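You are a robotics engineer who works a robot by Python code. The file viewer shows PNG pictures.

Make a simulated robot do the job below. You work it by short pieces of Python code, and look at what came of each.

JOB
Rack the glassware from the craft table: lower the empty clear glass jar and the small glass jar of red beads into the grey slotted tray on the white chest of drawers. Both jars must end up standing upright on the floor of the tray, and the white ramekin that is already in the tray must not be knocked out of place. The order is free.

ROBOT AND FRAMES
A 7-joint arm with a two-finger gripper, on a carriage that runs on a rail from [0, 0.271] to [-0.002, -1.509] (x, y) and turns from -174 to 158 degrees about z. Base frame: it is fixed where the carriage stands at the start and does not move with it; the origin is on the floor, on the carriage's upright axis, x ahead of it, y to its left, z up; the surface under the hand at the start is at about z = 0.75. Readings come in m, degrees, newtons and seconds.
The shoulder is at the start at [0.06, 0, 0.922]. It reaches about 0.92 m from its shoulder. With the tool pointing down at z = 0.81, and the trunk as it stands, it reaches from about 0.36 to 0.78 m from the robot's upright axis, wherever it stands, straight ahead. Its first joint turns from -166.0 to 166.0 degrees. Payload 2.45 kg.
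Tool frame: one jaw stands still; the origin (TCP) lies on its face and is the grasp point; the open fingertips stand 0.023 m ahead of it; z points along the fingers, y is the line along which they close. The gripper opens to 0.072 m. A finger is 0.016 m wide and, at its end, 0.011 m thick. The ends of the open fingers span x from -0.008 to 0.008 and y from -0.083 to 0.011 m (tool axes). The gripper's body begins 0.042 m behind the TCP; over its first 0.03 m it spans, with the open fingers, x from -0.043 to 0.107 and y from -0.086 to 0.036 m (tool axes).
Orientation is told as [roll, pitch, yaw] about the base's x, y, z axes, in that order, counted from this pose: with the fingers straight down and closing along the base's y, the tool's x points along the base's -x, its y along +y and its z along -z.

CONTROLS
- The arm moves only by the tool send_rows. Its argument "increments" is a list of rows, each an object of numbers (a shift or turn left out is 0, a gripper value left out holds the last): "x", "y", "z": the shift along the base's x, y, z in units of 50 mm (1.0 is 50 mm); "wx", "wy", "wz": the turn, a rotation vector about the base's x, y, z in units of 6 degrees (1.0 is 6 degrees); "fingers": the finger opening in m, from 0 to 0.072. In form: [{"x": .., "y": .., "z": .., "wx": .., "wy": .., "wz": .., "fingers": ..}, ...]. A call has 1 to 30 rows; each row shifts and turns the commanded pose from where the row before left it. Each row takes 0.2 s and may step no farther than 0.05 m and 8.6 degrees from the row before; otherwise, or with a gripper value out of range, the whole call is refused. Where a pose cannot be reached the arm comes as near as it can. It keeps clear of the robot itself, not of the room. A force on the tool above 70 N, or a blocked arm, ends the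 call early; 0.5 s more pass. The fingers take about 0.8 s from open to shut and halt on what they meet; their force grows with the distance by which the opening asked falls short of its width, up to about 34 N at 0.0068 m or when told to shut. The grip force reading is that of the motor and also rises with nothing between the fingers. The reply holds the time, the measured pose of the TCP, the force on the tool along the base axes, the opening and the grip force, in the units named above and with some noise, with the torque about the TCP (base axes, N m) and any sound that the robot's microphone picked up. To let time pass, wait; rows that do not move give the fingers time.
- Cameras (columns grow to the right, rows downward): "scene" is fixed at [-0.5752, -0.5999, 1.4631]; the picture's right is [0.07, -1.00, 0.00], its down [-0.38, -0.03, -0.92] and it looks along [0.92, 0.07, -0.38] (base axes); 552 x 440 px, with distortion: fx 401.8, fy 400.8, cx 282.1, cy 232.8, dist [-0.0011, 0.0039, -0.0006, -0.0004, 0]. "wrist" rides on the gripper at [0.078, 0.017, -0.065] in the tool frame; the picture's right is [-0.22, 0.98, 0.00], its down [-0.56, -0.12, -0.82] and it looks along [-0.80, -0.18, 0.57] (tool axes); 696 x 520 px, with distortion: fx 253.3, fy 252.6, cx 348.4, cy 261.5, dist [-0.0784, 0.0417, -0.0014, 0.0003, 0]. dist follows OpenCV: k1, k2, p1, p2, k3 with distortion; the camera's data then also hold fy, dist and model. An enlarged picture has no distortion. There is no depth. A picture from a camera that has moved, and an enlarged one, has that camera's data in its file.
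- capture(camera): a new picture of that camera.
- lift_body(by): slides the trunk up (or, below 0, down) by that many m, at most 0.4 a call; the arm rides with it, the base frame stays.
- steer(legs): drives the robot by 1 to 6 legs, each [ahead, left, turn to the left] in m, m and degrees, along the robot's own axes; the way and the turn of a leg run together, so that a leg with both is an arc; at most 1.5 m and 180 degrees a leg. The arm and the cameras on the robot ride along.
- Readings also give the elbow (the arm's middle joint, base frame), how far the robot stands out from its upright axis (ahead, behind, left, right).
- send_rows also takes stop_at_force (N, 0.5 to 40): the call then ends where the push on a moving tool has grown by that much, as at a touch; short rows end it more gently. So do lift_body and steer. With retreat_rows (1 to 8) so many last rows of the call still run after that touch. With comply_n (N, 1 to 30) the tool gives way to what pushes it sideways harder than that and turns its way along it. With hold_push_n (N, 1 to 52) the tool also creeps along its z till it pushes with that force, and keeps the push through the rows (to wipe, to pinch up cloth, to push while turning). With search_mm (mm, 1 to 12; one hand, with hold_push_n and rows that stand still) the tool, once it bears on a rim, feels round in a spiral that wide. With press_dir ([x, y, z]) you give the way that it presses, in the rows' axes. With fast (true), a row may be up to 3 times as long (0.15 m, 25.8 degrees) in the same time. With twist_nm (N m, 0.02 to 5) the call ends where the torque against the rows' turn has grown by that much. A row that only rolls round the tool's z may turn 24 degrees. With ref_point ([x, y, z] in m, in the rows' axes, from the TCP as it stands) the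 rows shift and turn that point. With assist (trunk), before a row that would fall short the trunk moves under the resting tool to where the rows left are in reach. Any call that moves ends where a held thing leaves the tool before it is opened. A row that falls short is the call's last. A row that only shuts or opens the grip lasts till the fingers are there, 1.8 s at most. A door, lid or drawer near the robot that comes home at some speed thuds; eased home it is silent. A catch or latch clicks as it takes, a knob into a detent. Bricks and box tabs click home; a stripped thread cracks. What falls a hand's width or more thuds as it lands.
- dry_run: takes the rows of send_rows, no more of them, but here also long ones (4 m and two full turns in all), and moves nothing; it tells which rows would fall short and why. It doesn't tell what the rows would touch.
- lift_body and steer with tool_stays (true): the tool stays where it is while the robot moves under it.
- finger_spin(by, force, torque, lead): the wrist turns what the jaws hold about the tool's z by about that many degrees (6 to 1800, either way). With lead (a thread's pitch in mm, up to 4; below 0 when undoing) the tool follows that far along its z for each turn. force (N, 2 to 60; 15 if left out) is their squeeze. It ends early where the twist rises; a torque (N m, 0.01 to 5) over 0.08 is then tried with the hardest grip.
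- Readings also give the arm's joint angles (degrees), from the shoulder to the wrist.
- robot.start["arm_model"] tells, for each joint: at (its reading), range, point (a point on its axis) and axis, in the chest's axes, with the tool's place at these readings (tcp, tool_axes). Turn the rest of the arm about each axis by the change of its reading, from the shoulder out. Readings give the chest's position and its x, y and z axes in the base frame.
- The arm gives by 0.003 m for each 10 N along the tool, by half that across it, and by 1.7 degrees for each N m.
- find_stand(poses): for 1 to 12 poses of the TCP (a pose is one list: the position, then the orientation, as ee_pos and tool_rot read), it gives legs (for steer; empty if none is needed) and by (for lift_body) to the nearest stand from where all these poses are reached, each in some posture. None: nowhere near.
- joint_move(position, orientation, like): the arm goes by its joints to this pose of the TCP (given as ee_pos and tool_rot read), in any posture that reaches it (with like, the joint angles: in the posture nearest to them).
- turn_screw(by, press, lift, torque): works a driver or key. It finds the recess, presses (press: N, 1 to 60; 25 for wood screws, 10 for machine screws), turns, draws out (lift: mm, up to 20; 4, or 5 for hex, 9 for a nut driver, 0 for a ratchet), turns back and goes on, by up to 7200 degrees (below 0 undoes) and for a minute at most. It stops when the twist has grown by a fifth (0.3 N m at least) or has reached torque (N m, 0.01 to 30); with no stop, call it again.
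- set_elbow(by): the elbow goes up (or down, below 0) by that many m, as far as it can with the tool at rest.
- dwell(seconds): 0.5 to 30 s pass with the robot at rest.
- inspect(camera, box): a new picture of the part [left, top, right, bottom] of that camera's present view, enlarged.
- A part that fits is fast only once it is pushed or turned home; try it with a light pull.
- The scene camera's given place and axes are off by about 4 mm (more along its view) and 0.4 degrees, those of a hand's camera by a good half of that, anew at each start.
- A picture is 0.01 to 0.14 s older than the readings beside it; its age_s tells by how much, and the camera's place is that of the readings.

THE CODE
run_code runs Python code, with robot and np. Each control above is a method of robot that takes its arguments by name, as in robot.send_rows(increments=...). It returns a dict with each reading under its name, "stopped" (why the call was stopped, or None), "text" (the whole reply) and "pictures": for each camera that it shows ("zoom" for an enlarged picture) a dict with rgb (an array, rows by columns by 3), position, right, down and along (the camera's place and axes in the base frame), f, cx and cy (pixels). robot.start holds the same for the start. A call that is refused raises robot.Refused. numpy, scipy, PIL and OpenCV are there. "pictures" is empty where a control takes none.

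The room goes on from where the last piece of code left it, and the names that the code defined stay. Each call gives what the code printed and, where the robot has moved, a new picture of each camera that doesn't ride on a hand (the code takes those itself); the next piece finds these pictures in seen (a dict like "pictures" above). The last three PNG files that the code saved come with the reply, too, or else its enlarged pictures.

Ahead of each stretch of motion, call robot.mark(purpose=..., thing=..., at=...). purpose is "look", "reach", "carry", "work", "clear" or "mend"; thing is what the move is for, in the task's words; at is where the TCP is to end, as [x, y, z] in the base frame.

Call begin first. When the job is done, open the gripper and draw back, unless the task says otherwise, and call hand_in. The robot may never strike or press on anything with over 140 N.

Request:
begin()

```text
The code runs in /workdir/runs/start0.
t: 0.0
ee_pos: [0.478, 0.0099, 1.003]
tool_rot: [0.0, 0.0, 0.0]
force: [-0.1, -0.3, -0.1]
torque: [-0.02, 0.0, -0.01]
finger_gap: 0.072
gripper_force: 0.0
joint angles: [-1.3, 11.5, 0.0, 108.4, -19.5, 70.7, -18.2]
elbow: [0.1761, 0.0051, 1.3122]
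trunk travel left (down, up): [-0.405, 0.185]
robot x, y, heading: [-0.0002, -0.0014, 0.2]
stands out: [0.534, 0.228, 0.481, 1.719]
chest position: [0.0004, -0.0001, 0.9224]
chest axes: [[1.0, 0.0, 0.0], [0.0, 1.0, 0.0], [0.0, 0.0, 1.0]]
at 0 s; pictures: scene
```

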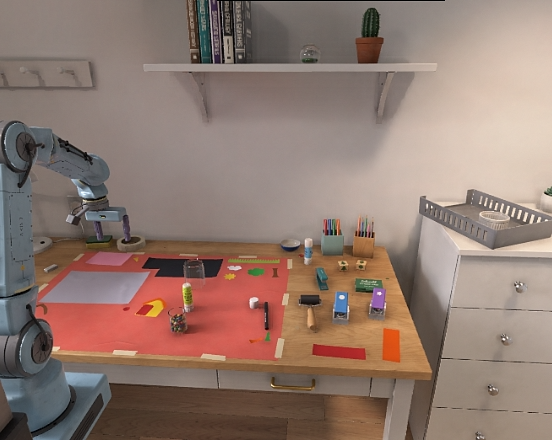

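```python
from PIL import Image
import cv2
print(robot.start.keys())
print(robot.start['arm_model'])
print(robot.start['text'])
def save(p,name,scale=1):
    im=Image.fromarray(p['rgb'])
    if scale!=1: im=im.resize((int(im.width*scale),int(im.height*scale)),Image.LANCZOS)
    im.save(name)
z1=robot.inspect(camera='scene',box=[140,240,260,345])['pictures']['zoom']
z2=robot.inspect(camera='scene',box=[410,170,552,280])['pictures']['zoom']
w0=robot.capture(camera='wrist')['pictures']['wrist']
save(z1,'z1.png');save(z2,'z2.png');save(w0,'w0.png')
for p in (z1,z2,w0): print({k:(v if k!='rgb' else v.shape) for k,v in p.items()})
```

```text
dict_keys(['stopped', 'text', 't', 'ee_pos', 'tool_rot', 'force', 'torque', 'finger_gap', 'gripper_force', 'joint angles', 'elbow', 'trunk travel left (down, up)', 'robot x, y, heading', 'stands out', 'chest position', 'chest axes', 'pictures', 'arm_model'])
{'at': [-1.3, 11.51, 0.01, 108.37, -19.53, 70.68, -18.21], 'range': [[-164.0, 164.0], [-84.0, 118.0], [-147.0, 147.0], [2.0, 147.0], [-164.0, 164.0], [-164.0, 164.0], [-172.0, 172.0]], 'point': [[0.06, 0.0, -0.1684], [0.06, 0.0, 0.0], [0.0843, 0.0006, 0.1193], [0.1785, 0.0027, 0.3901], [0.2874, 0.0052, 0.3716], [0.4785, 0.0096, 0.2618], [0.4785, 0.0096, 0.1918]], 'axis': [[0.0, 0.0, -1.0], [-0.0227, 0.9997, 0.0], [0.1995, 0.0045, 0.9799], [-0.0229, 0.9997, 0.0], [0.8668, 0.0198, -0.4982], [0.2707, 0.8225, -0.5002], [0.0, 0.0, -1.0]], 'slides': [False, False, False, False, False, False, False], 'tcp': [0.4785, 0.0096, 0.0802], 'tool_axes': [[-1.0, 0.0, 0.0], [0.0, 1.0, 0.0], [0.0, 0.0, -1.0]]}
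t: 0.0
ee_pos: [0.478, 0.0099, 1.003]
tool_rot: [0.0, 0.0, 0.0]
force: [-0.1, -0.3, -0.1]
torque: [-0.02, 0.0, -0.01]
finger_gap: 0.072
gripper_force: 0.0
joint angles: [-1.3, 11.5, 0.0, 108.4, -19.5, 70.7, -18.2]
elbow: [0.1761, 0.0051, 1.3122]
trunk travel left (down, up): [-0.405, 0.185]
robot x, y, heading: [-0.0002, -0.0014, 0.2]
stands out: [0.534, 0.228, 0.481, 1.719]
chest position: [0.0004, -0.0001, 0.9224]
chest axes: [[1.0, 0.0, 0.0], [0.0, 1.0, 0.0], [0.0, 0.0, 1.0]]
{'position': array([-0.5752, -0.5999,  1.4631]), 'right': array([ 0.0732, -0.9973,  0.    ]), 'down': array([-0.3798, -0.0279, -0.9246]), 'along': array([ 0.9222,  0.0677, -0.3809]), 'f': 1688.7, 'cx': 621.0, 'cy': -30.3, 'age_s': 0.046, 'rgb': (443, 552, 3)}
{'position': array([-0.5752, -0.5999,  1.4631]), 'right': array([ 0.0732, -0.9973,  0.    ]), 'down': array([-0.3798, -0.0279, -0.9246]), 'along': array([ 0.9222,  0.0677, -0.3809]), 'f': 1560.7, 'cx': -497.0, 'cy': 251.3, 'age_s': 0.046, 'rgb': (443, 552, 3)}
{'position': array([0.4004, 0.0272, 1.067 ]), 'right': array([2.170e-01, 9.761e-01, 6.000e-04]), 'down': array([ 0.5593, -0.1248,  0.8195]), 'along': array([ 0.8   , -0.1775, -0.5731]), 'f': 253.3, 'cx': 348.4, 'cy': 261.5, 'fy': 252.6, 'dist': array([-0.0784,  0.0417, -0.0014,  0.0003,  0.    ]), 'model': 'radial', 'age_s': 0.045, 'rgb': (520, 696, 3)}
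at 0 s; pictures: z1.png, z2.png, w0.png
```

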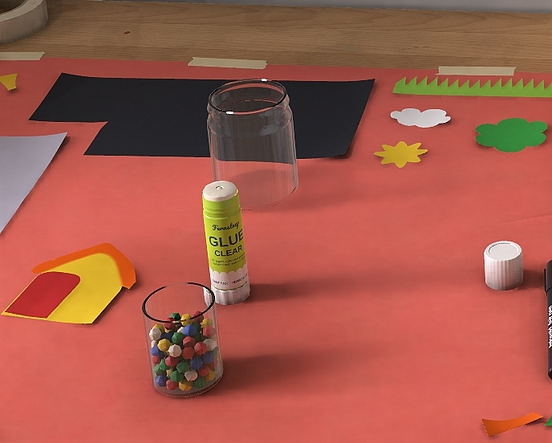

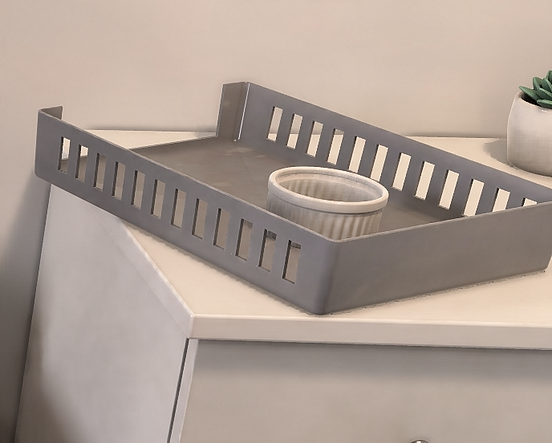

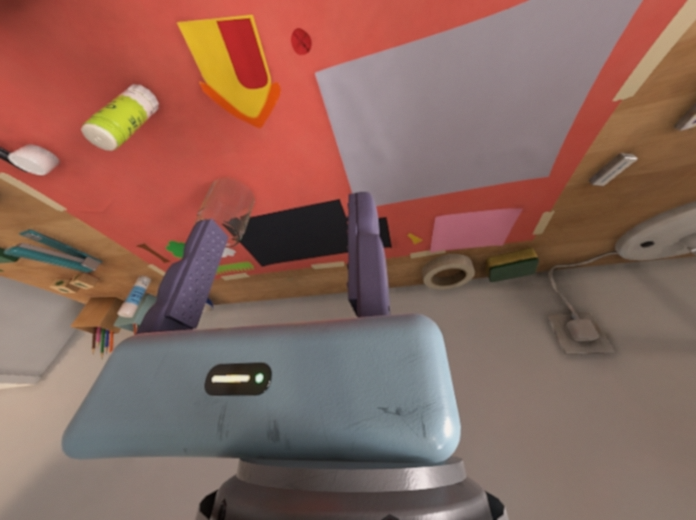

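```python
def ray(p,u,v):
    f=p['f'];fy=p.get('fy',f)
    if 'dist' in p:
        K=np.array([[f,0,p['cx']],[0,fy,p['cy']],[0,0,1]])
        n=cv2.undistortPointsIter(np.array([[[u,v]]],float),K,np.array(p['dist']),None,None,(3,100,1e-9))[0,0]
    else: n=[(u-p['cx'])/f,(v-p['cy'])/fy]
    d=np.array(p['right'])*n[0]+np.array(p['down'])*n[1]+np.array(p['along'])
    return np.array(p['position']),d/np.linalg.norm(d)
def onz(p,u,v,z):
    o,d=ray(p,u,v);return o+d*(z-o[2])/d[2]
def proj(p,X):
    X=np.atleast_2d(np.array(X,float))-p['position']
    c=np.stack([X@p['right'],X@p['down'],X@p['along']],1)
    f=p['f'];fy=p.get('fy',f)
    K=np.array([[f,0,p['cx']],[0,fy,p['cy']],[0,0,1]])
    return cv2.projectPoints(c,np.zeros(3),np.zeros(3),K,np.array(p.get('dist',np.zeros(5)),float))[0][:,0]
def tri(*obs):
    A=np.zeros((3,3));b=np.zeros(3);R=[ray(*o) for o in obs]
    for o,d in R:
        M=np.eye(3)-np.outer(d,d);A+=M;b+=M@o
    X=np.linalg.solve(A,b)
    return X,[float(np.linalg.norm(np.cross(X-o,d))) for o,d in R]
np.set_printoptions(precision=4,suppress=True)
s0=robot.start['pictures']['scene']
za=robot.inspect(camera='scene',box=[170,248,220,292])['pictures']['zoom']
zb=robot.inspect(camera='scene',box=[153,298,203,342])['pictures']['zoom']
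zw=robot.inspect(camera='wrist',box=[170,165,290,255])['pictures']['zoom']
save(za,'z1.png',2);save(zb,'z2.png',2);save(zw,'w0.png')
for p in (za,zb,zw): print({k:(v if k!='rgb' else v.shape) for k,v in p.items()})
```

```text
{'position': array([-0.5752, -0.5999,  1.4631]), 'right': array([ 0.0732, -0.9973,  0.    ]), 'down': array([-0.3798, -0.0279, -0.9246]), 'along': array([ 0.9222,  0.0677, -0.3809]), 'f': 4037.1, 'cx': 1150.7, 'cy': -153.7, 'age_s': 0.046, 'rgb': (443, 552, 3)}
{'position': array([-0.5752, -0.5999,  1.4631]), 'right': array([ 0.0732, -0.9973,  0.    ]), 'down': array([-0.3798, -0.0279, -0.9246]), 'along': array([ 0.9222,  0.0677, -0.3809]), 'f': 4029.4, 'cx': 1320.0, 'cy': -655.5, 'age_s': 0.046, 'rgb': (443, 552, 3)}
{'position': array([0.4004, 0.0272, 1.067 ]), 'right': array([0.217 , 0.9761, 0.0006]), 'down': array([ 0.5593, -0.1248,  0.8195]), 'along': array([ 0.8   , -0.1775, -0.5731]), 'f': 1400.1, 'cx': 1020.3, 'cy': 552.5, 'age_s': 0.045, 'rgb': (517, 696, 3)}
at 0 s; pictures: z1.png, z2.png, w0.png
```

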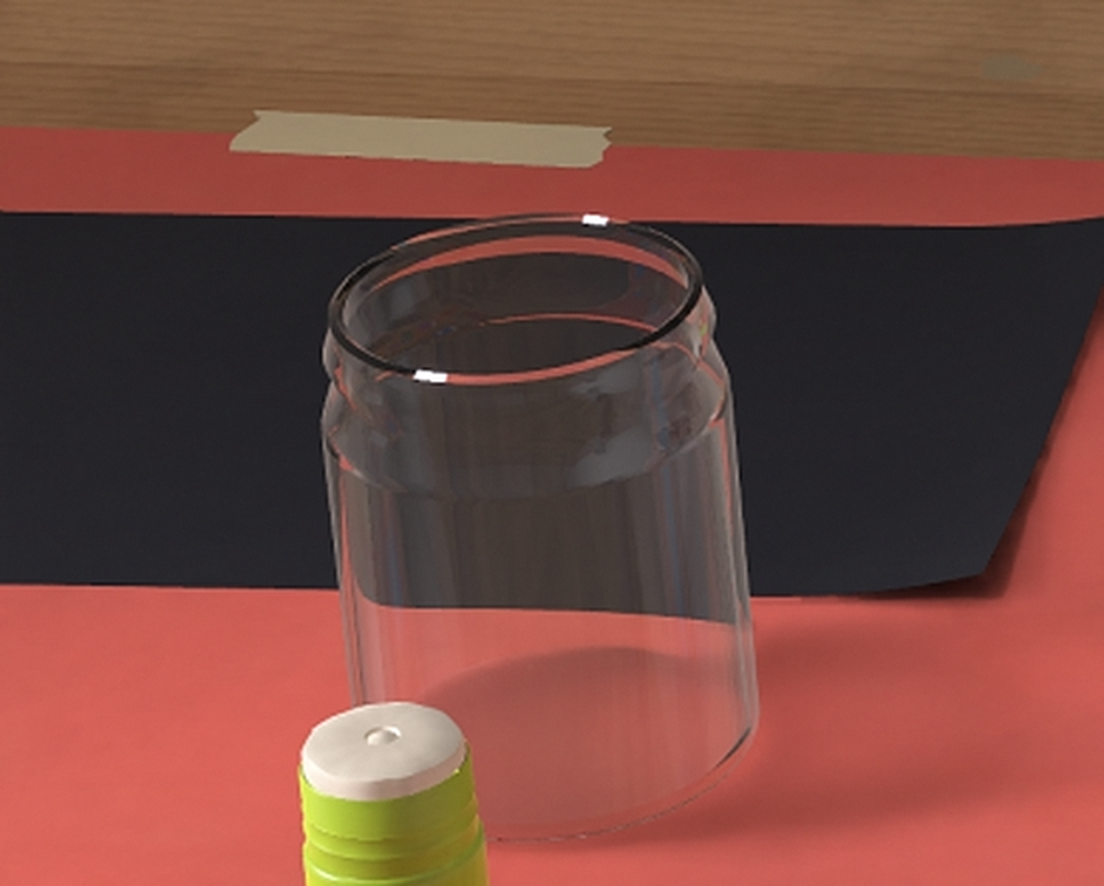

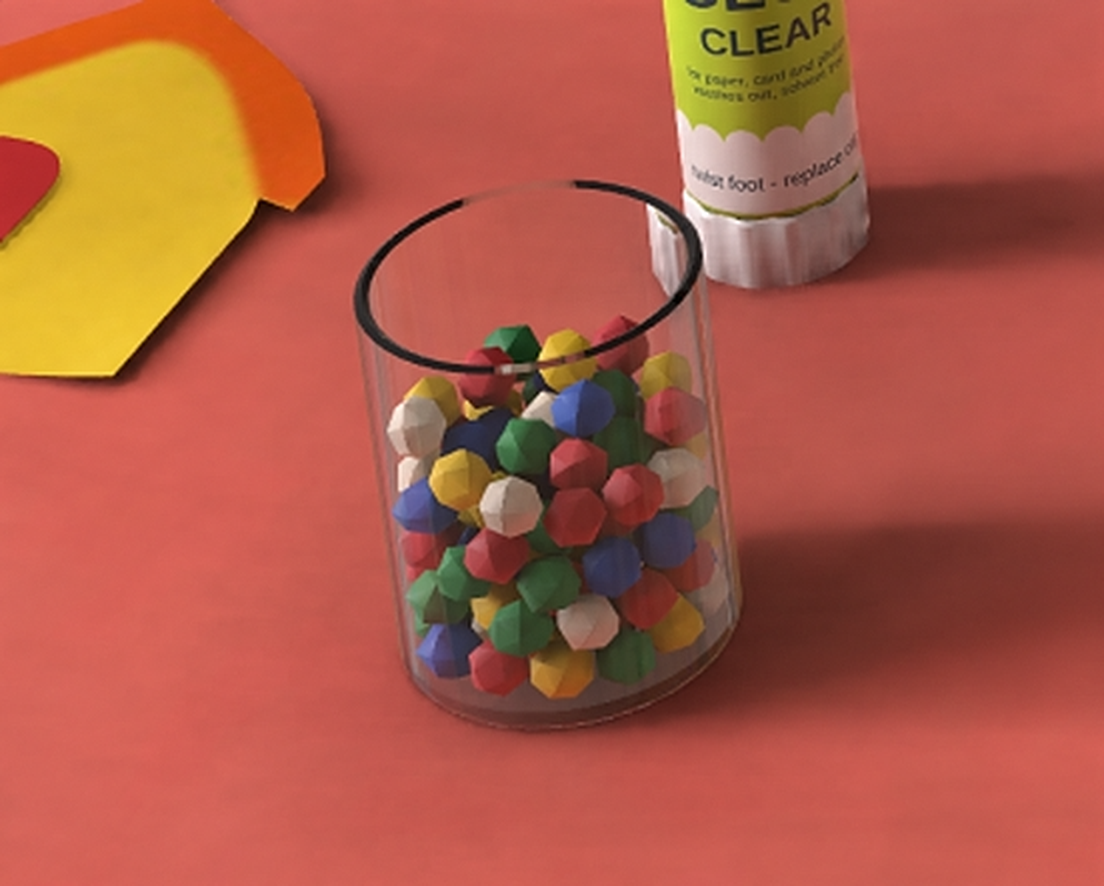

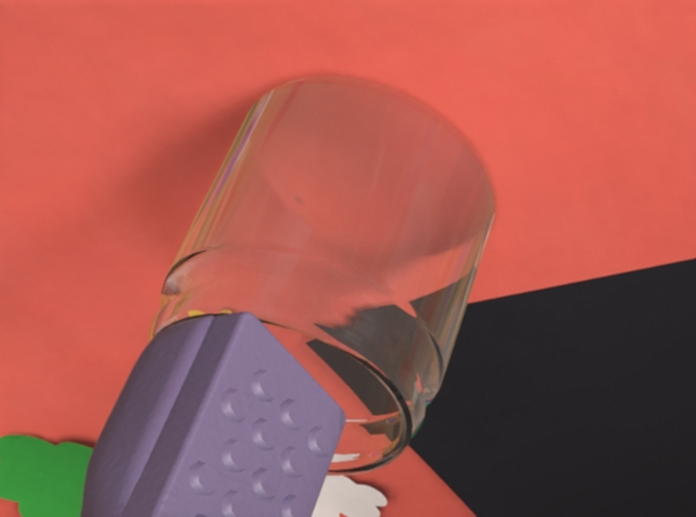

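```python
a=robot.inspect(camera='scene',box=[260,205,440,365])['pictures']['zoom']
b=robot.inspect(camera='scene',box=[0,205,180,365])['pictures']['zoom']
save(a,'z1.png',2);save(b,'z2.png',2)
# glue stick top
print(tri((za,382/2,737/2),(w0,98,137)))
print(tri((z1,84,155),(w0,341,199)))
print(tri((z1,62,73),(w0,347,253)))
print(tri((z1,375,79),(w0,261,266)))
print(tri((z1,67,133),(w0,351,205)))
c=robot.inspect(camera='scene',box=[270,10,350,80])['pictures']['zoom']
save(c,'w0.png')
```

```text
(array([ 0.4707, -0.2281,  0.8457]), [0.00555062053389331, 0.0055506205338930375])
(array([ 0.6627, -0.0448,  0.7621]), [0.004778409792665892, 0.004778409792665761])
(array([ 0.68  , -0.0355,  0.843 ]), [0.007244697240312566, 0.007244697240312541])
(array([ 0.8156, -0.2656,  0.7623]), [0.008992482097731857, 0.008992482097731966])
(array([ 0.6647, -0.0301,  0.7799]), [0.006734963209625183, 0.006734963209625264])
at 0 s; pictures: z1.png, z2.png, w0.png
```

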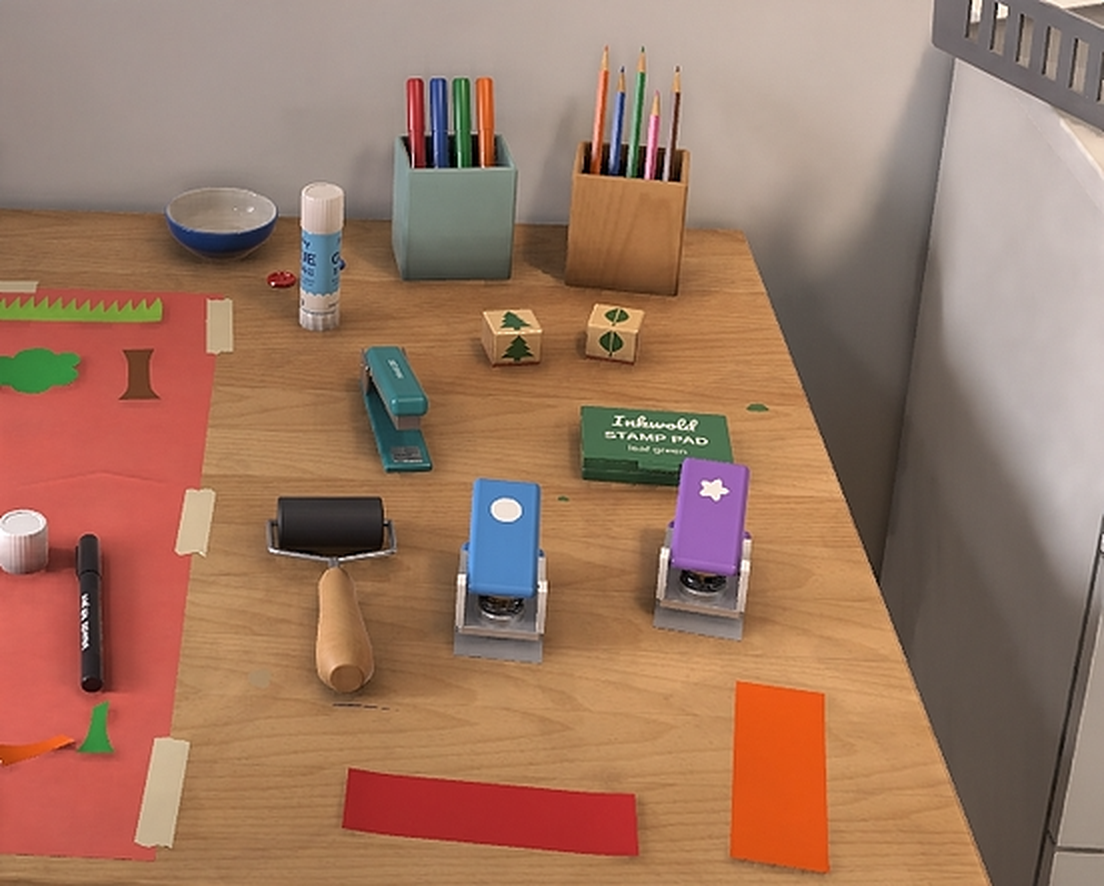

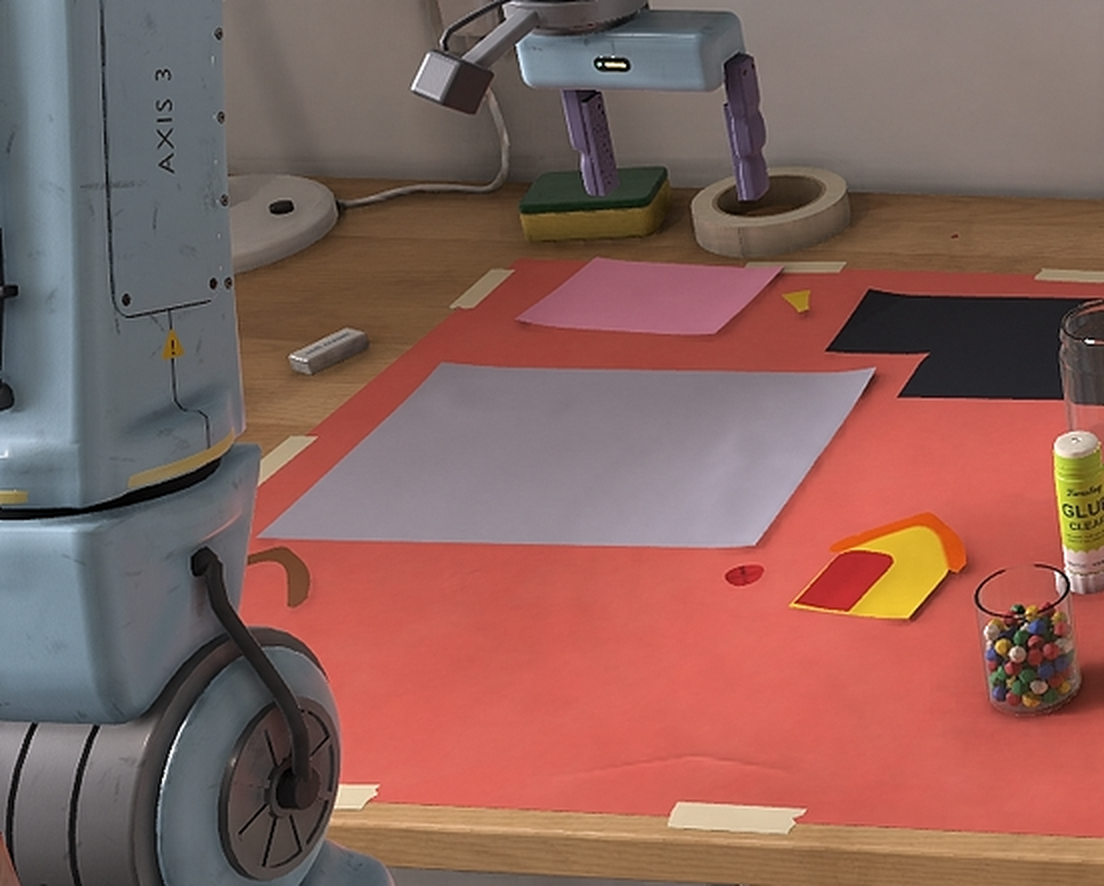

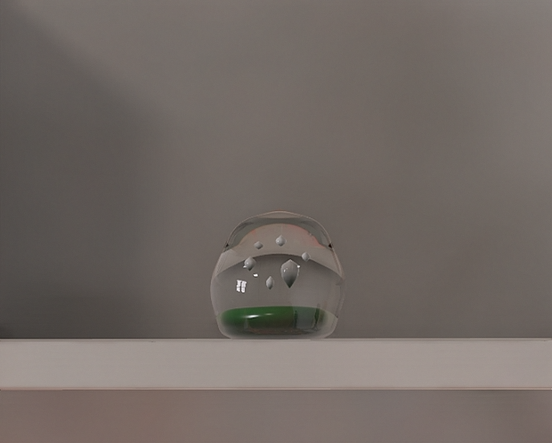

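```python
def ortho(p,z,x0,x1,y0,y1,res=0.001):
    xs=np.arange(x1,x0,-res);ys=np.arange(y1,y0,-res)
    Y,X=np.meshgrid(ys,xs)
    P=np.stack([X.ravel(),Y.ravel(),np.full(X.size,z)],1)
    Xc=P-p['position']; c=np.stack([Xc@p['right'],Xc@p['down'],Xc@p['along']],1)
    x=c[:,0]/c[:,2];y=c[:,1]/c[:,2]
    if 'dist' in p:
        k1,k2,p1,p2,k3=p['dist'];r2=x*x+y*y;g=1+k1*r2+k2*r2*r2
        x,y=x*g+2*p1*x*y+p2*(r2+2*x*x),y*g+p1*(r2+2*y*y)+2*p2*x*y
    u=(x*p['f']+p['cx']);v=(y*p.get('fy',p['f'])+p['cy'])
    u[c[:,2]<=0]=-10
    return cv2.remap(p['rgb'],u.reshape(X.shape).astype('f'),v.reshape(X.shape).astype('f'),cv2.INTER_CUBIC)
sc=robot.inspect(camera='scene',box=[30,225,270,365])['pictures']['zoom']
A=ortho(sc,0.75,0.3,0.9,-0.4,0.25,0.0008);B=ortho(w0,0.75,0.3,0.9,-0.4,0.25,0.0008)
Image.fromarray(np.hstack([A,B])).save('z1.png')
Image.fromarray((A//2+B//2)).save('z2.png')
g=robot.inspect(camera='scene',box=[60,180,150,252])['pictures']['zoom']
im=cv2.resize(g['rgb'],None,fx=2,fy=2,interpolation=cv2.INTER_CUBIC)
T=np.array(robot.start['ee_pos'])
for x in(-.008,.008):
  for y in(-.083,-.072,0,.011):
    u,v=proj(g,T+[x,y,-.023])[0];cv2.circle(im,(int(u*2+.5),int(v*2+.5)),2,(255,255,0),-1)
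Image.fromarray(im).save('w0.png')
```

```text
at 0 s; pictures: z1.png, z2.png, w0.png
```

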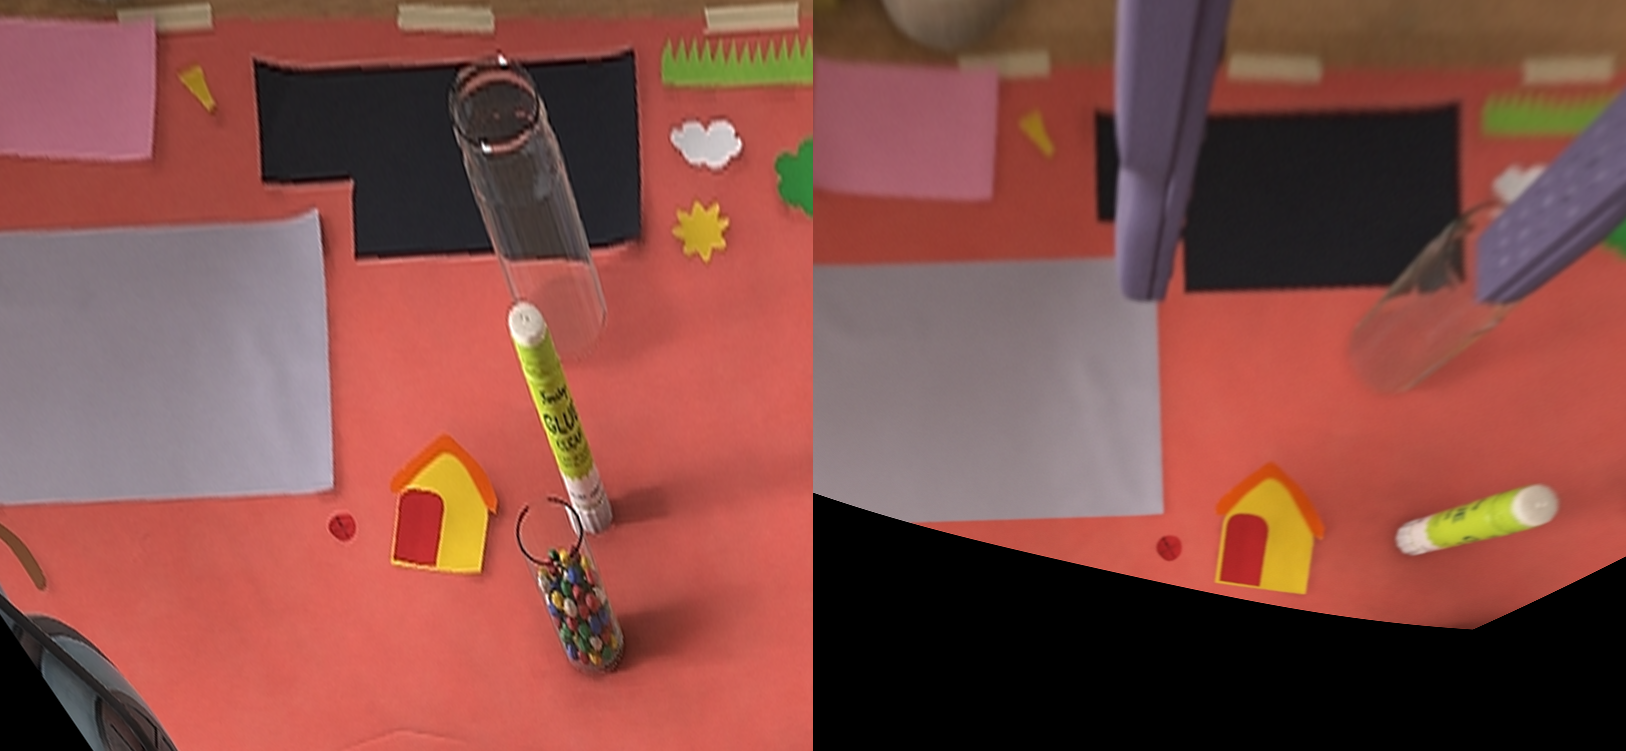

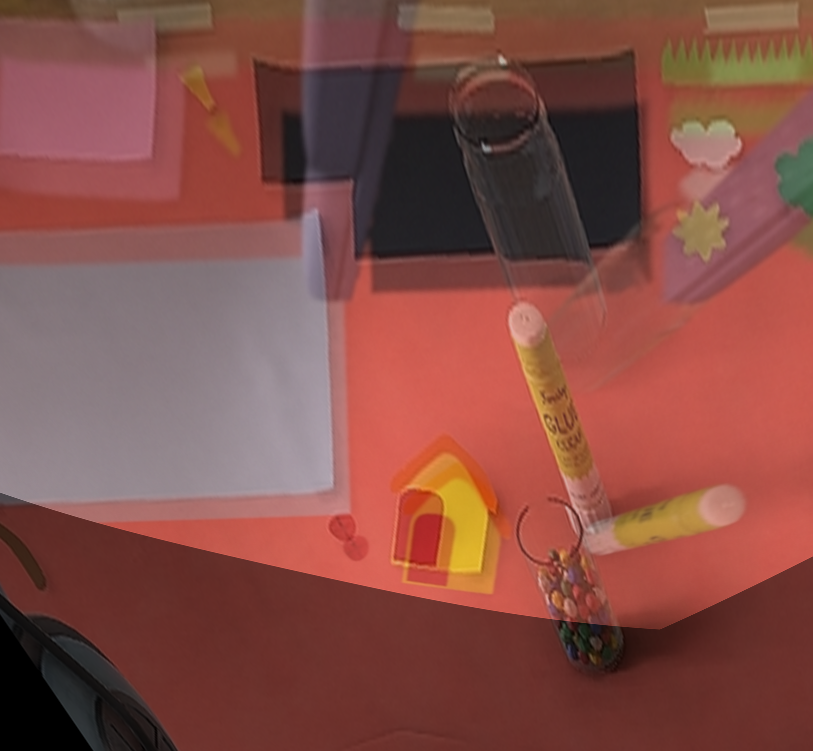

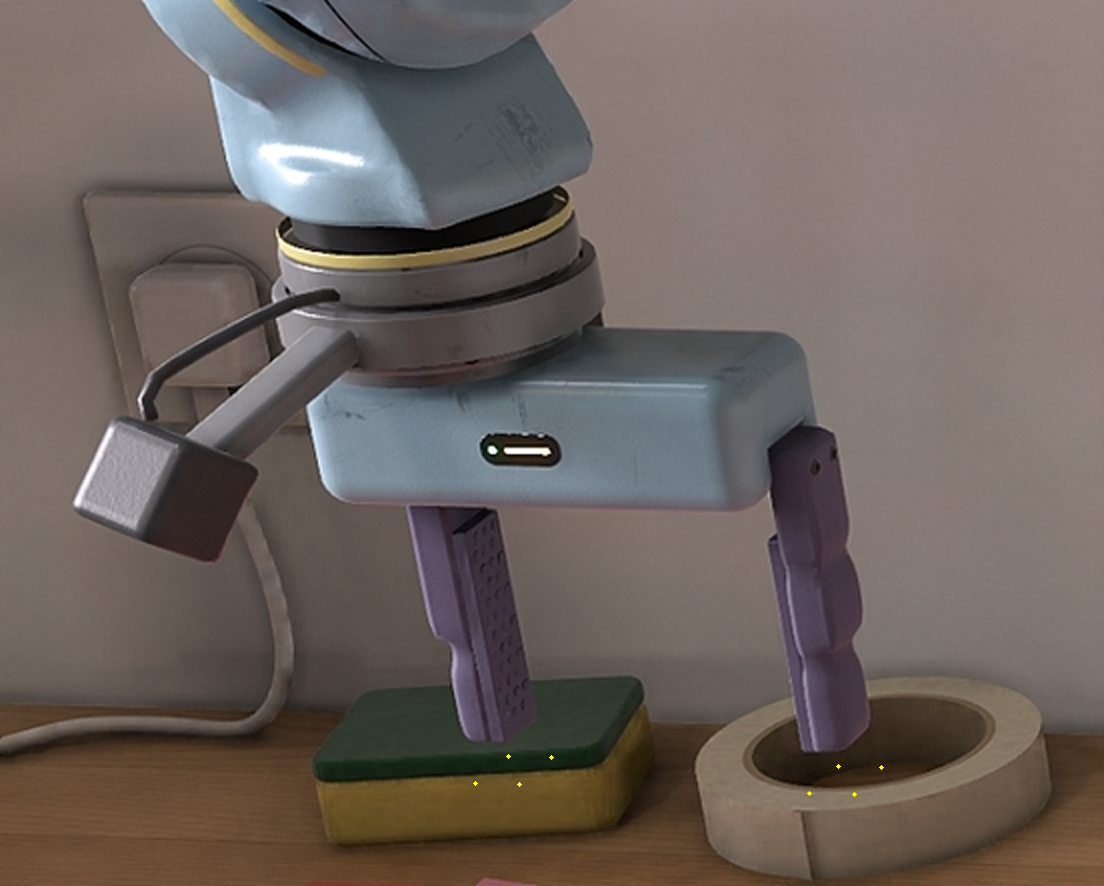

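```python
from scipy.spatial.transform import Rotation as Rot
from scipy.optimize import least_squares
def o2w(u,v): return np.array([0.9-v*0.0008,0.25-u*0.0008,0.75])
pairs=[((342,527),(356,547)),((333,488),(350,513)),((213,110),(238,155)),((446,18),(462,68)),((751,17),(756,69)),((355,258),(372,292)),((153,159),(180,199)),((482,573),(493,594)),((444,434),(458,462))]
plane_obs=[(proj(sc,o2w(*a_))[0],proj(w0,o2w(*b_))[0]) for a_,b_ in pairs]
tip_obs=[(T+[-.008,-.083,-.023],(843,751)),(T+[-.008,-.072,-.023],(800,750)),(T+[.008,-.083,-.023],(870,725)),(T+[-.008,0,-.023],(505,742)),(T+[.008,0,-.023],(537,717)),(T+[-.008,.011,-.023],(461,740))]
def corr(p,c):
    q=dict(p);R=np.stack([p['right'],p['down'],p['along']],1)
    R2=R@Rot.from_rotvec(c[3:6]).as_matrix()
    q['position']=np.array(p['position'])+R@c[:3];q['right'],q['down'],q['along']=R2.T
    return q
def res(x):
    cs,cw,z=x[:6],x[6:12],x[12]
    r=list(cs[:3]/[.004,.004,.007])+list(cs[3:]/np.radians(.4))+list(cw[:3]/.0025)+list(cw[3:]/np.radians(.25))+[(z-.75)/.006]
    for a_,b_ in plane_obs:
        r+=list((onz(corr(sc,cs),*a_,z)-onz(corr(w0,cw),*b_,z))[:2]/[.002,.0012])
    for X,uv in tip_obs:
        r+=list((proj(corr(g,cs),X)[0]-(np.array(uv)-.5)/2)/3)
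    return np.array(r)
S=least_squares(res,np.r_[np.zeros(12),.75],x_scale=.003)
CS,CW,ZT=S.x[:6],S.x[6:12],S.x[12]
print(CS[:3],np.degrees(CS[3:]),CW[:3],np.degrees(CW[3:]),ZT);print(S.fun.round(1))
def circ(c,r,z,n=200):
    t=np.linspace(0,2*np.pi,n);return np.stack([c[0]+r*np.cos(t),c[1]+r*np.sin(t),np.full(n,z)],1)
def fitjar(p,top,bot,zb_,x0,dr=None):
    def f(x):
        r=[np.linalg.norm(onz(p,u/2-.25,v/2-.25,x[2])[:2]-x[:2])-x[3] for u,v in top]+[np.linalg.norm(onz(p,u/2-.25,v/2-.25,zb_)[:2]-x[:2])-x[4] for u,v in bot]
        return np.array(r)*1000
    s=least_squares(f,x0);return s.x,s.fun.round(1)
print(fitjar(corr(zb,CS),[(354,300),(703,250),(575,180),(500,376),(400,229),(660,322),(400,357),(660,200)],[(408,680),(545,730),(742,612),(680,697),(460,720),(725,660)],ZT,[.38,-.23,.81,.025,.025]))
print(fitjar(corr(za,CS),[(329,320),(704,276),(590,215),(440,383),(400,243),(640,347),(365,368),(670,234)],[(530,841),(620,830),(700,796),(745,755),(759,718)],ZT,[.62,-.2,.83,.03,.03]))
```

```text
[-0.0013 -0.0004  0.0035] [-0.5521  0.1351  0.063 ] [ 0.0028  0.0014 -0.0031] [-0.2638  0.1577  0.0111] 0.7485291370498591
[-0.3 -0.1  0.5 -1.4  0.3  0.2  1.1  0.6 -1.2 -1.1  0.6  0.  -0.2 -1.
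 -0.8  0.3  0.8  0.5  0.3 -0.  -0.5  0.5 -0.1 -0.7 -0.5 -0.3  0.6 -0.1
  0.1  0.4  0.6 -0.3  0.1 -0.6  0.  -0.1 -0.1  0.1 -0.1  0.  -0.4  0.
  0. ]
(array([ 0.3699, -0.2315,  0.8092,  0.0241,  0.0241]), array([ 0.1, -0.2,  0.1,  0.4,  0.4, -0.2, -0.1, -0.4, -0.1, -0.6, -0.2,
        0.6, -0.2,  0.5]))
(array([ 0.6238, -0.2101,  0.8346,  0.0315,  0.0342]), array([-0.7,  0. ,  0. ,  0.2, -0.3, -0.8,  1. ,  0.6, -0.2,  0.4, -0.1,
       -0.3,  0.2]))
at 0 s; pictures: none, as the robot has not moved
```

```python
t1=robot.inspect(camera='scene',box=[412,180,492,244])['pictures']['zoom']
t2=robot.inspect(camera='scene',box=[468,190,552,257])['pictures']['zoom']
wc=robot.inspect(camera='wrist',box=[0,330,120,450])['pictures']['zoom']
save(t1,'z1.png',2);save(t2,'z2.png',2);save(wc,'w0.png')
for uv in [(745,231),(0,211)]: print(onz(corr(a,CS),uv[0]/2,uv[1]/2,ZT))
print(onz(corr(s0,CS),431,374,ZT),onz(corr(s0,CS),100,354,ZT))
```

```text
[ 0.9893 -0.9223  0.7485]
[ 0.9859 -0.3502  0.7485]
[ 0.2346 -0.9125  0.7485] [ 0.2491 -0.0552  0.7485]
at 0 s; pictures: z1.png, z2.png, w0.png
```

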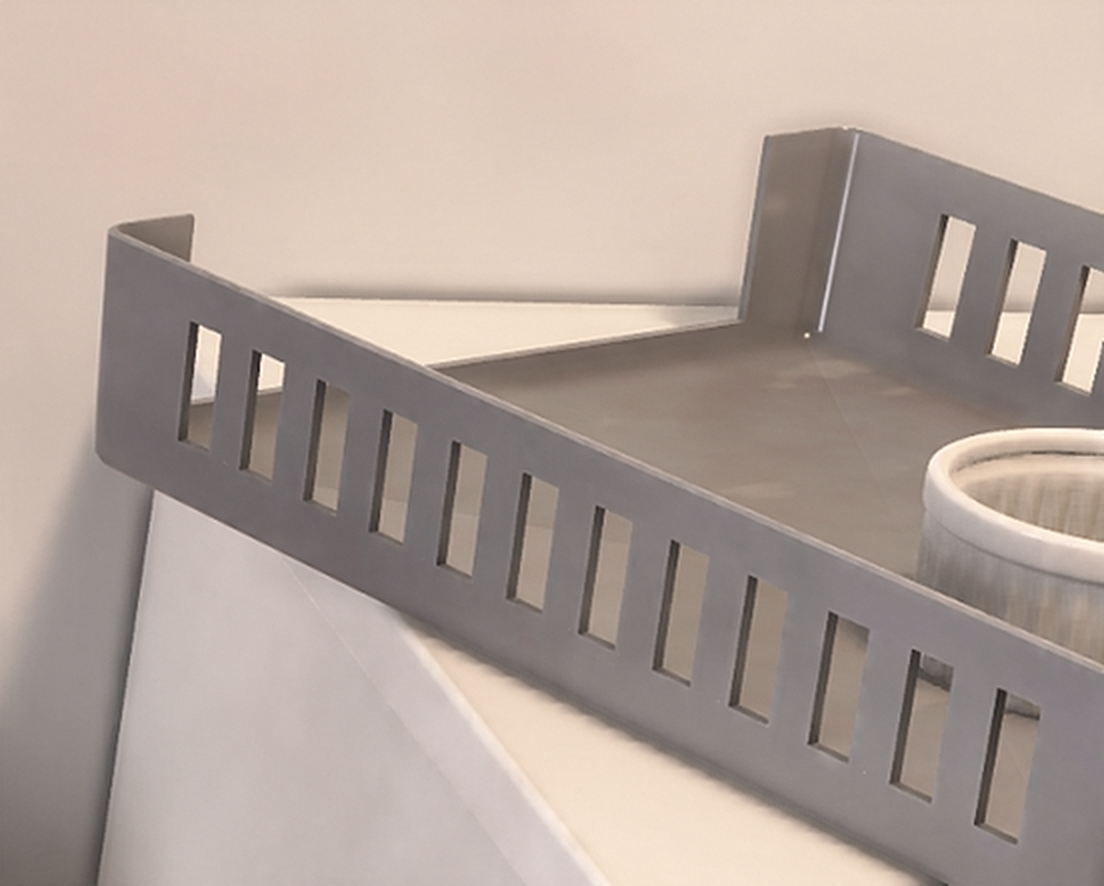

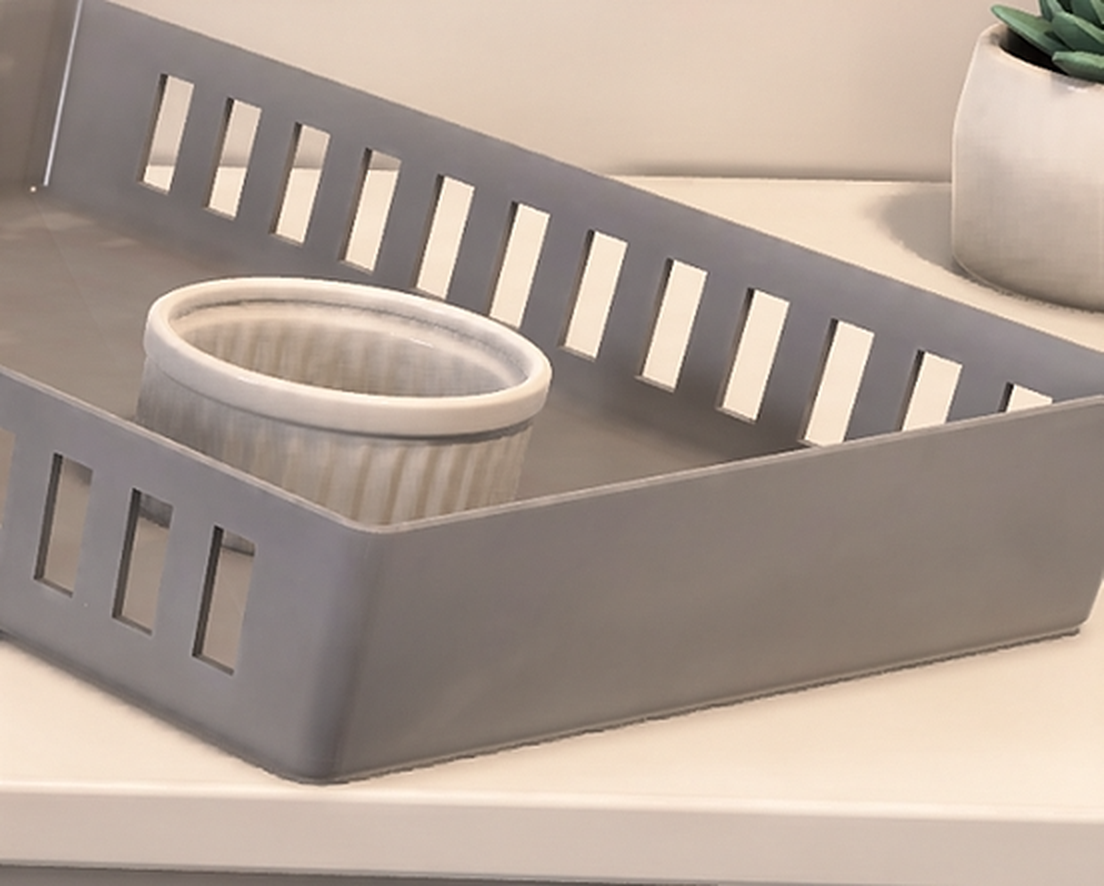

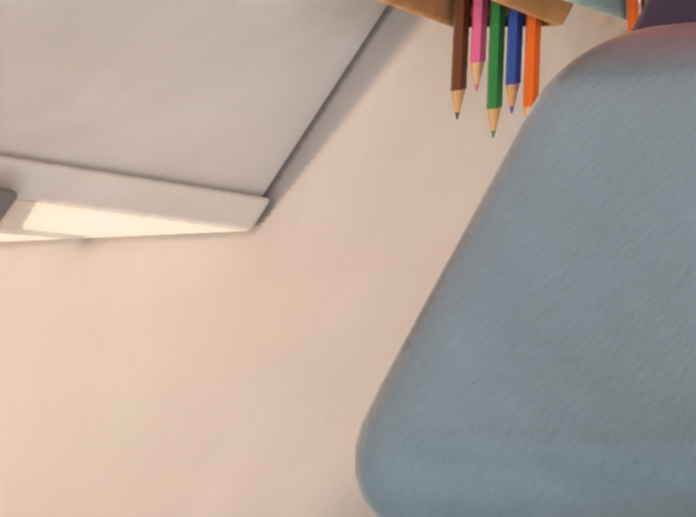

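```python
T1,T2,Z2,WC=corr(t1,CS),corr(t2,CS),corr(z2,CS),corr(wc,CW)
print('tray corner',tri((T1,48,228),(WC,16,192)))
for z in (0.88,0.9,0.91,0.92,0.93,0.95):
    print(z,'wrist corner',onz(WC,252,230,z),'back edge',onz(T1,145,149,z),'side edge',onz(T1,260,380,z),'front corner',onz(Z2,192,315,z))
```

```text
tray corner (array([ 0.8609, -1.0058,  0.9484]), [0.0007294572727400986, 0.0007294572727398887])
0.88 wrist corner [ 1.3276 -1.6289  0.88  ] back edge [ 1.2134 -1.1614  0.88  ] side edge [ 0.8226 -1.1163  0.88  ] front corner [ 0.7   -1.111  0.88 ]
0.9 wrist corner [ 1.2299 -1.4542  0.9   ] back edge [ 1.152 -1.142  0.9  ] side edge [ 0.7747 -1.0985  0.9   ] front corner [ 0.6563 -1.0933  0.9   ]
0.91 wrist corner [ 1.181  -1.3668  0.91  ] back edge [ 1.1213 -1.1324  0.91  ] side edge [ 0.7507 -1.0896  0.91  ] front corner [ 0.6345 -1.0845  0.91  ]
0.92 wrist corner [ 1.1321 -1.2794  0.92  ] back edge [ 1.0907 -1.1227  0.92  ] side edge [ 0.7267 -1.0807  0.92  ] front corner [ 0.6126 -1.0757  0.92  ]
0.93 wrist corner [ 1.0832 -1.1921  0.93  ] back edge [ 1.06  -1.113  0.93 ] side edge [ 0.7028 -1.0718  0.93  ] front corner [ 0.5908 -1.0669  0.93  ]
0.95 wrist corner [ 0.9855 -1.0173  0.95  ] back edge [ 0.9987 -1.0937  0.95  ] side edge [ 0.6549 -1.054   0.95  ] front corner [ 0.5471 -1.0493  0.95  ]
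at 0 s; pictures: none, as the robot has not moved
```

```python
ZC=0.9485
cA=onz(T1,50,231,ZC); cB=onz(T2,158,394,ZC); cC=onz(T2,542,315,ZC); cD=onz(T1,404,168,ZC+.003)
print(cA,cB,cC,cD); print(np.linalg.norm(cA-cB),np.linalg.norm(cB-cC),np.linalg.norm(cC-cD),np.linalg.norm(cD-cA))
print(np.degrees(np.arctan2(*(cA-cB)[[1,0]])),np.degrees(np.arctan2(*(cC-cB)[[1,0]])))
for z in (1.0,1.01,1.015): print(z,onz(T2,183,267,z),onz(T1,56,116,z),onz(T1,424,64,z))
rim=[(146,325),(551,372),(290,278),(420,406),(200,287),(250,383),(450,305),(520,396)]
def fitc(p,pts,z):
    P=np.array([onz(p,u,v,z)[:2] for u,v in pts])
    s=least_squares(lambda x:np.linalg.norm(P-x[:2],axis=1)-x[2],np.r_[P.mean(0),.03]);return s.x,np.abs(s.fun).max()
for z in (.985,.99,.995,1.0,1.005): print(z,fitc(T2,np.array(rim)/2,z))
print(onz(T2,118,277,ZC+.003),onz(T2,75,262,ZC+.003))
print('plant',onz(T2,550,155,ZC))
print('shelf',onz(corr(s0,CS),437,66,1.48))
o,d=ray(corr(s0,CS),380,122);print(o+d*(1.01-o[0])/d[0])
o,d=ray(corr(s0,CS),437,68);print(o+d*(.81-o[0])/d[0])
```

```text
[ 0.8582 -1.0062  0.9485] [ 0.5524 -1.1461  0.9485] [ 0.6577 -1.3685  0.9485] [ 0.9697 -1.2297  0.9515]
0.33621467379437797 0.2460836465561681 0.3414739538131157 0.24981414240474895
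24.58695948984469 -64.66854398760789
1.0 [ 0.5796 -1.1578  1.    ] [ 0.8995 -1.0126  1.    ] [ 1.0139 -1.2478  1.    ]
1.01 [ 0.5547 -1.1457  1.01  ] [ 0.8677 -1.0036  1.01  ] [ 0.9795 -1.2337  1.01  ]
1.015 [ 0.5423 -1.1396  1.015 ] [ 0.8518 -0.9991  1.015 ] [ 0.9624 -1.2267  1.015 ]
0.985 (array([ 0.7503, -1.2247,  0.0473]), np.float64(0.00256063268182552))
0.99 (array([ 0.7364, -1.2182,  0.0468]), np.float64(0.002533797471620733))
0.995 (array([ 0.7225, -1.2116,  0.0463]), np.float64(0.0025069622615718143))
1.0 (array([ 0.7087, -1.2051,  0.0458]), np.float64(0.0024801270519808002))
1.005 (array([ 0.6948, -1.1985,  0.0453]), np.float64(0.0024532918417296892))
[ 0.6848 -1.1787  0.9515] [ 0.7035 -1.1648  0.9515]
plant [ 0.892  -1.4951  0.9485]
shelf [-3.4617  0.2055  1.48  ]
[ 1.01   -0.8567  1.2569]
[ 0.81   -0.9836  1.4478]
at 0 s; pictures: none, as the robot has not moved
```

```python
from scipy.interpolate import CubicSpline
from scipy.spatial.transform import Slerp
R0=np.diag([-1.,1,-1])
def Rb(rpy): return Rot.from_euler('xyz',rpy,degrees=True)
def Rt(rpy): return Rb(rpy).as_matrix()@R0
last=robot.start
def show(r):
    global last
    last=r
    print({k:r[k] for k in ('stopped','t','ee_pos','tool_rot','force','torque','finger_gap','gripper_force','joint angles','robot x, y, heading','trunk travel left (down, up)') if k in r})
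    ex=[l for l in r['text'].split('\n') if l.split(':')[0] not in robot.start]
    if ex: print(ex)
    return r
def bez(P,t):
    P=[np.array(p,float) for p in P]
    while len(P)>1: P=[(1-t)*a+t*b for a,b in zip(P[:-1],P[1:])]
    return P[0]
def plan(ctrl,rpy=None,n=None,fingers=None,step=0.035,p0=None,r0=None,rot_end=1.0):
    p0=np.array(last['ee_pos'] if p0 is None else p0,float); r0=last['tool_rot'] if r0 is None else r0
    C=np.array([bez([p0]+list(ctrl),t) for t in np.linspace(0,1,300)])
    s=np.r_[0,np.cumsum(np.linalg.norm(np.diff(C,axis=0),axis=1))]
    rv=np.zeros(3) if rpy is None else (Rb(rpy)*Rb(r0).inv()).as_rotvec(degrees=True)
    if n is None: n=int(max(3,np.ceil(s[-1]*1.57/step),np.ceil(np.linalg.norm(rv)*1.57/7/rot_end)))
    e=(1-np.cos(np.linspace(0,np.pi,n+1)))/2
    Q=np.stack([np.interp(e*s[-1],s,C[:,i]) for i in range(3)],1)
    er=(1-np.cos(np.pi*np.clip(np.linspace(0,1,n+1)/rot_end,0,1)))/2
    rows=[]
    for i in range(n):
        d=(Q[i+1]-Q[i])/.05;w=rv*(er[i+1]-er[i])/6
        rows.append(dict(zip(('x','y','z','wx','wy','wz'),map(float,np.r_[d,w]))))
    if fingers is not None: rows[0]['fingers']=fingers
    return rows
CB=np.array([.370,-.2315]); yb=Rt([0,0,-20])[:,1]
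pre=np.r_[CB+.031*yb[:2],.862]
rows=plan([[pre[0]+.005,pre[1]+.01,.97],pre],[0,0,-20],step=.04)
print(len(rows),robot.dry_run(increments=rows)['text'])
print(robot.dry_run(increments=plan([np.r_[pre[:2],.80]],[0,0,-20]))['text'])
for ps in ([[.64,-1.15,1.10,0,0,-20],[.64,-1.15,1.0,0,0,-20]],[[.79,-1.08,1.12,0,-15,0],[.79,-1.08,1.02,0,-15,0]],[[.79,-1.08,1.12,0,-20,0],[.79,-1.08,1.02,0,-20,0]]):
    print(robot.find_stand(poses=ps)['text'])
```

```text
12 every row is in reach
every row is in reach
legs: [[-0.0012, -1.1261, 0.0]]
by: 0.1
legs: None
by: None
legs: None
by: None
at 0 s; pictures: scene
```

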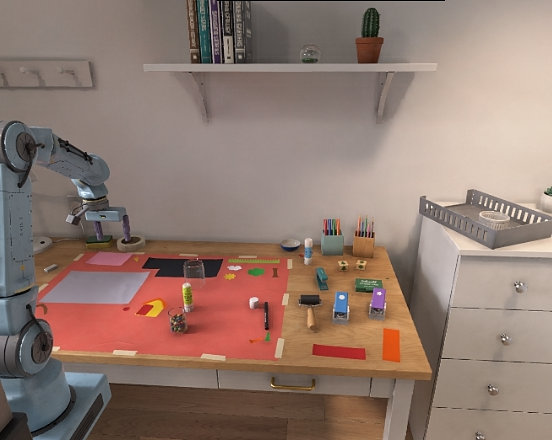

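```python
AM=robot.start['arm_model']
def fk(q):
    R=np.eye(3);t=np.zeros(3);pts=[]
    for i in range(7):
        ax=np.array(AM['axis'][i]);ax/=np.linalg.norm(ax);p=np.array(AM['point'][i])
        pts.append(R@p+t)
        Ri=Rot.from_rotvec(ax*np.radians(q[i]-AM['at'][i])).as_matrix()
        t=R@(p-Ri@p)+t;R=R@Ri
    return R@np.array(AM['tcp'])+t,R@np.array(AM['tool_axes']).T,pts
rg=np.array(AM['range'])
def ik(p,rpy,chest,q0=AM['at']):
    def f(q):
        P,R,_=fk(q);return np.r_[(P+chest-p)*1000,Rot.from_matrix(R@Rt(rpy).T).as_rotvec(degrees=True)*5,(q-np.array(q0))*.005]
    s=least_squares(f,q0,bounds=(rg[:,0],rg[:,1]));return s.x.round(0),round(float(np.linalg.norm(s.fun[:6])),1)
for pit in (0,-10,-20):
  for x in (.68,.72,.75,.78):
    print(pit,x,robot.find_stand(poses=[[x,-1.08,1.115,0,pit,0],[x,-1.08,1.025,0,pit,0]])['text'].replace('\n',' '),ik(np.array([x,-1.08,1.115]),[0,pit,0],np.array([0,-1.08,1.1])))
```

```text
0 0.68 legs: [[-0.0011, -1.05, 0.0]] by: 0.1 (array([ -0.,  43.,  -0.,  68., -23.,  83., -24.]), 0.0)
0 0.72 legs: None by: None (array([ -1.,  50.,  -1.,  53., -26.,  92., -28.]), 0.0)
0 0.75 legs: None by: None (array([ -1.,  58.,  -3.,  37., -30., 103., -33.]), 0.0)
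0 0.78 legs: None by: None (array([ -1.,  69.,  -7.,  12., -34., 121., -42.]), 10.5)
-10 0.68 legs: [[-0.0011, -1.05, 0.0]] by: 0.1 (array([  0.,  38.,   0.,  77., -18.,  64., -17.]), 0.0)
-10 0.72 legs: [[-0.0011, -1.05, 0.0]] by: 0.1 (array([ -0.,  44.,  -0.,  65., -20.,  71., -20.]), 0.0)
-10 0.75 legs: None by: None (array([ -0.,  50.,  -0.,  54., -22.,  78., -22.]), 0.0)
-10 0.78 legs: None by: None (array([ -0.,  57.,  -2.,  38., -25.,  89., -27.]), 0.0)
-20 0.68 legs: [[-0.0011, -1.05, 0.0]] by: 0.1 (array([  0.,  34.,   1.,  86., -13.,  46., -12.]), 0.0)
-20 0.72 legs: [[-0.0011, -1.05, 0.0]] by: 0.1 (array([  0.,  40.,   1.,  76., -14.,  52., -13.]), 0.0)
-20 0.75 legs: [[-0.0011, -1.05, 0.0]] by: 0.1 (array([  0.,  44.,   1.,  66., -16.,  58., -15.]), 0.0)
-20 0.78 legs: None by: None (array([  0.,  50.,   0.,  55., -18.,  64., -17.]), 0.0)
at 0 s; pictures: scene
```

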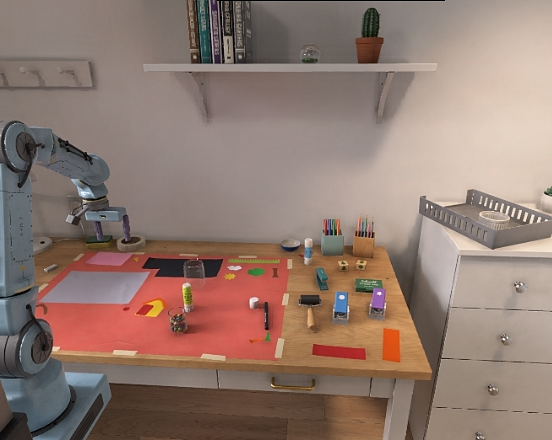

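```python
robot.mark(purpose='reach',thing='small glass jar of red beads',at=[float(v) for v in np.r_[CB+.0245*yb[:2],.80]])
show(robot.send_rows(increments=rows))
w1=robot.capture(camera='wrist')['pictures']['wrist']
def overlay(p,c,curves,name,scale=2):
    im=cv2.resize(p['rgb'],None,fx=scale,fy=scale,interpolation=cv2.INTER_CUBIC)
    for cu in curves:
        for u,v in proj(corr(p,c),cu):
            if abs(u)<5000 and abs(v)<5000: cv2.circle(im,(int((u+.5)*scale),int((v+.5)*scale)),1,(0,255,255),-1)
    Image.fromarray(im).save(name)
CE=np.array([.6238,-.2101])
overlay(w1,CW,[circ(CB,.0241,.8092,50),circ(CB,.0241,ZT,50),circ(CE,.0315,.8346,40),circ(CE,.0342,ZT,40)],'w0.png')
```

```text
{'stopped': None, 't': 2.8, 'ee_pos': [0.3807, -0.2021, 0.8612], 'tool_rot': [0.1, 0.1, -19.9], 'force': [-0.2, 0.6, 0.1], 'torque': [0.03, 0.0, 0.01], 'finger_gap': 0.072, 'gripper_force': 0.1, 'joint angles': [22.0, 19.6, -12.4, 127.5, -2.2, 39.0, -30.2], 'robot x, y, heading': [-0.0002, -0.0014, 0.2], 'trunk travel left (down, up)': [-0.405, 0.185]}
["joints allow a turn about the tool's z of: [340.0, -200.0]"]
at 3 s; pictures: scene, w0.png
```

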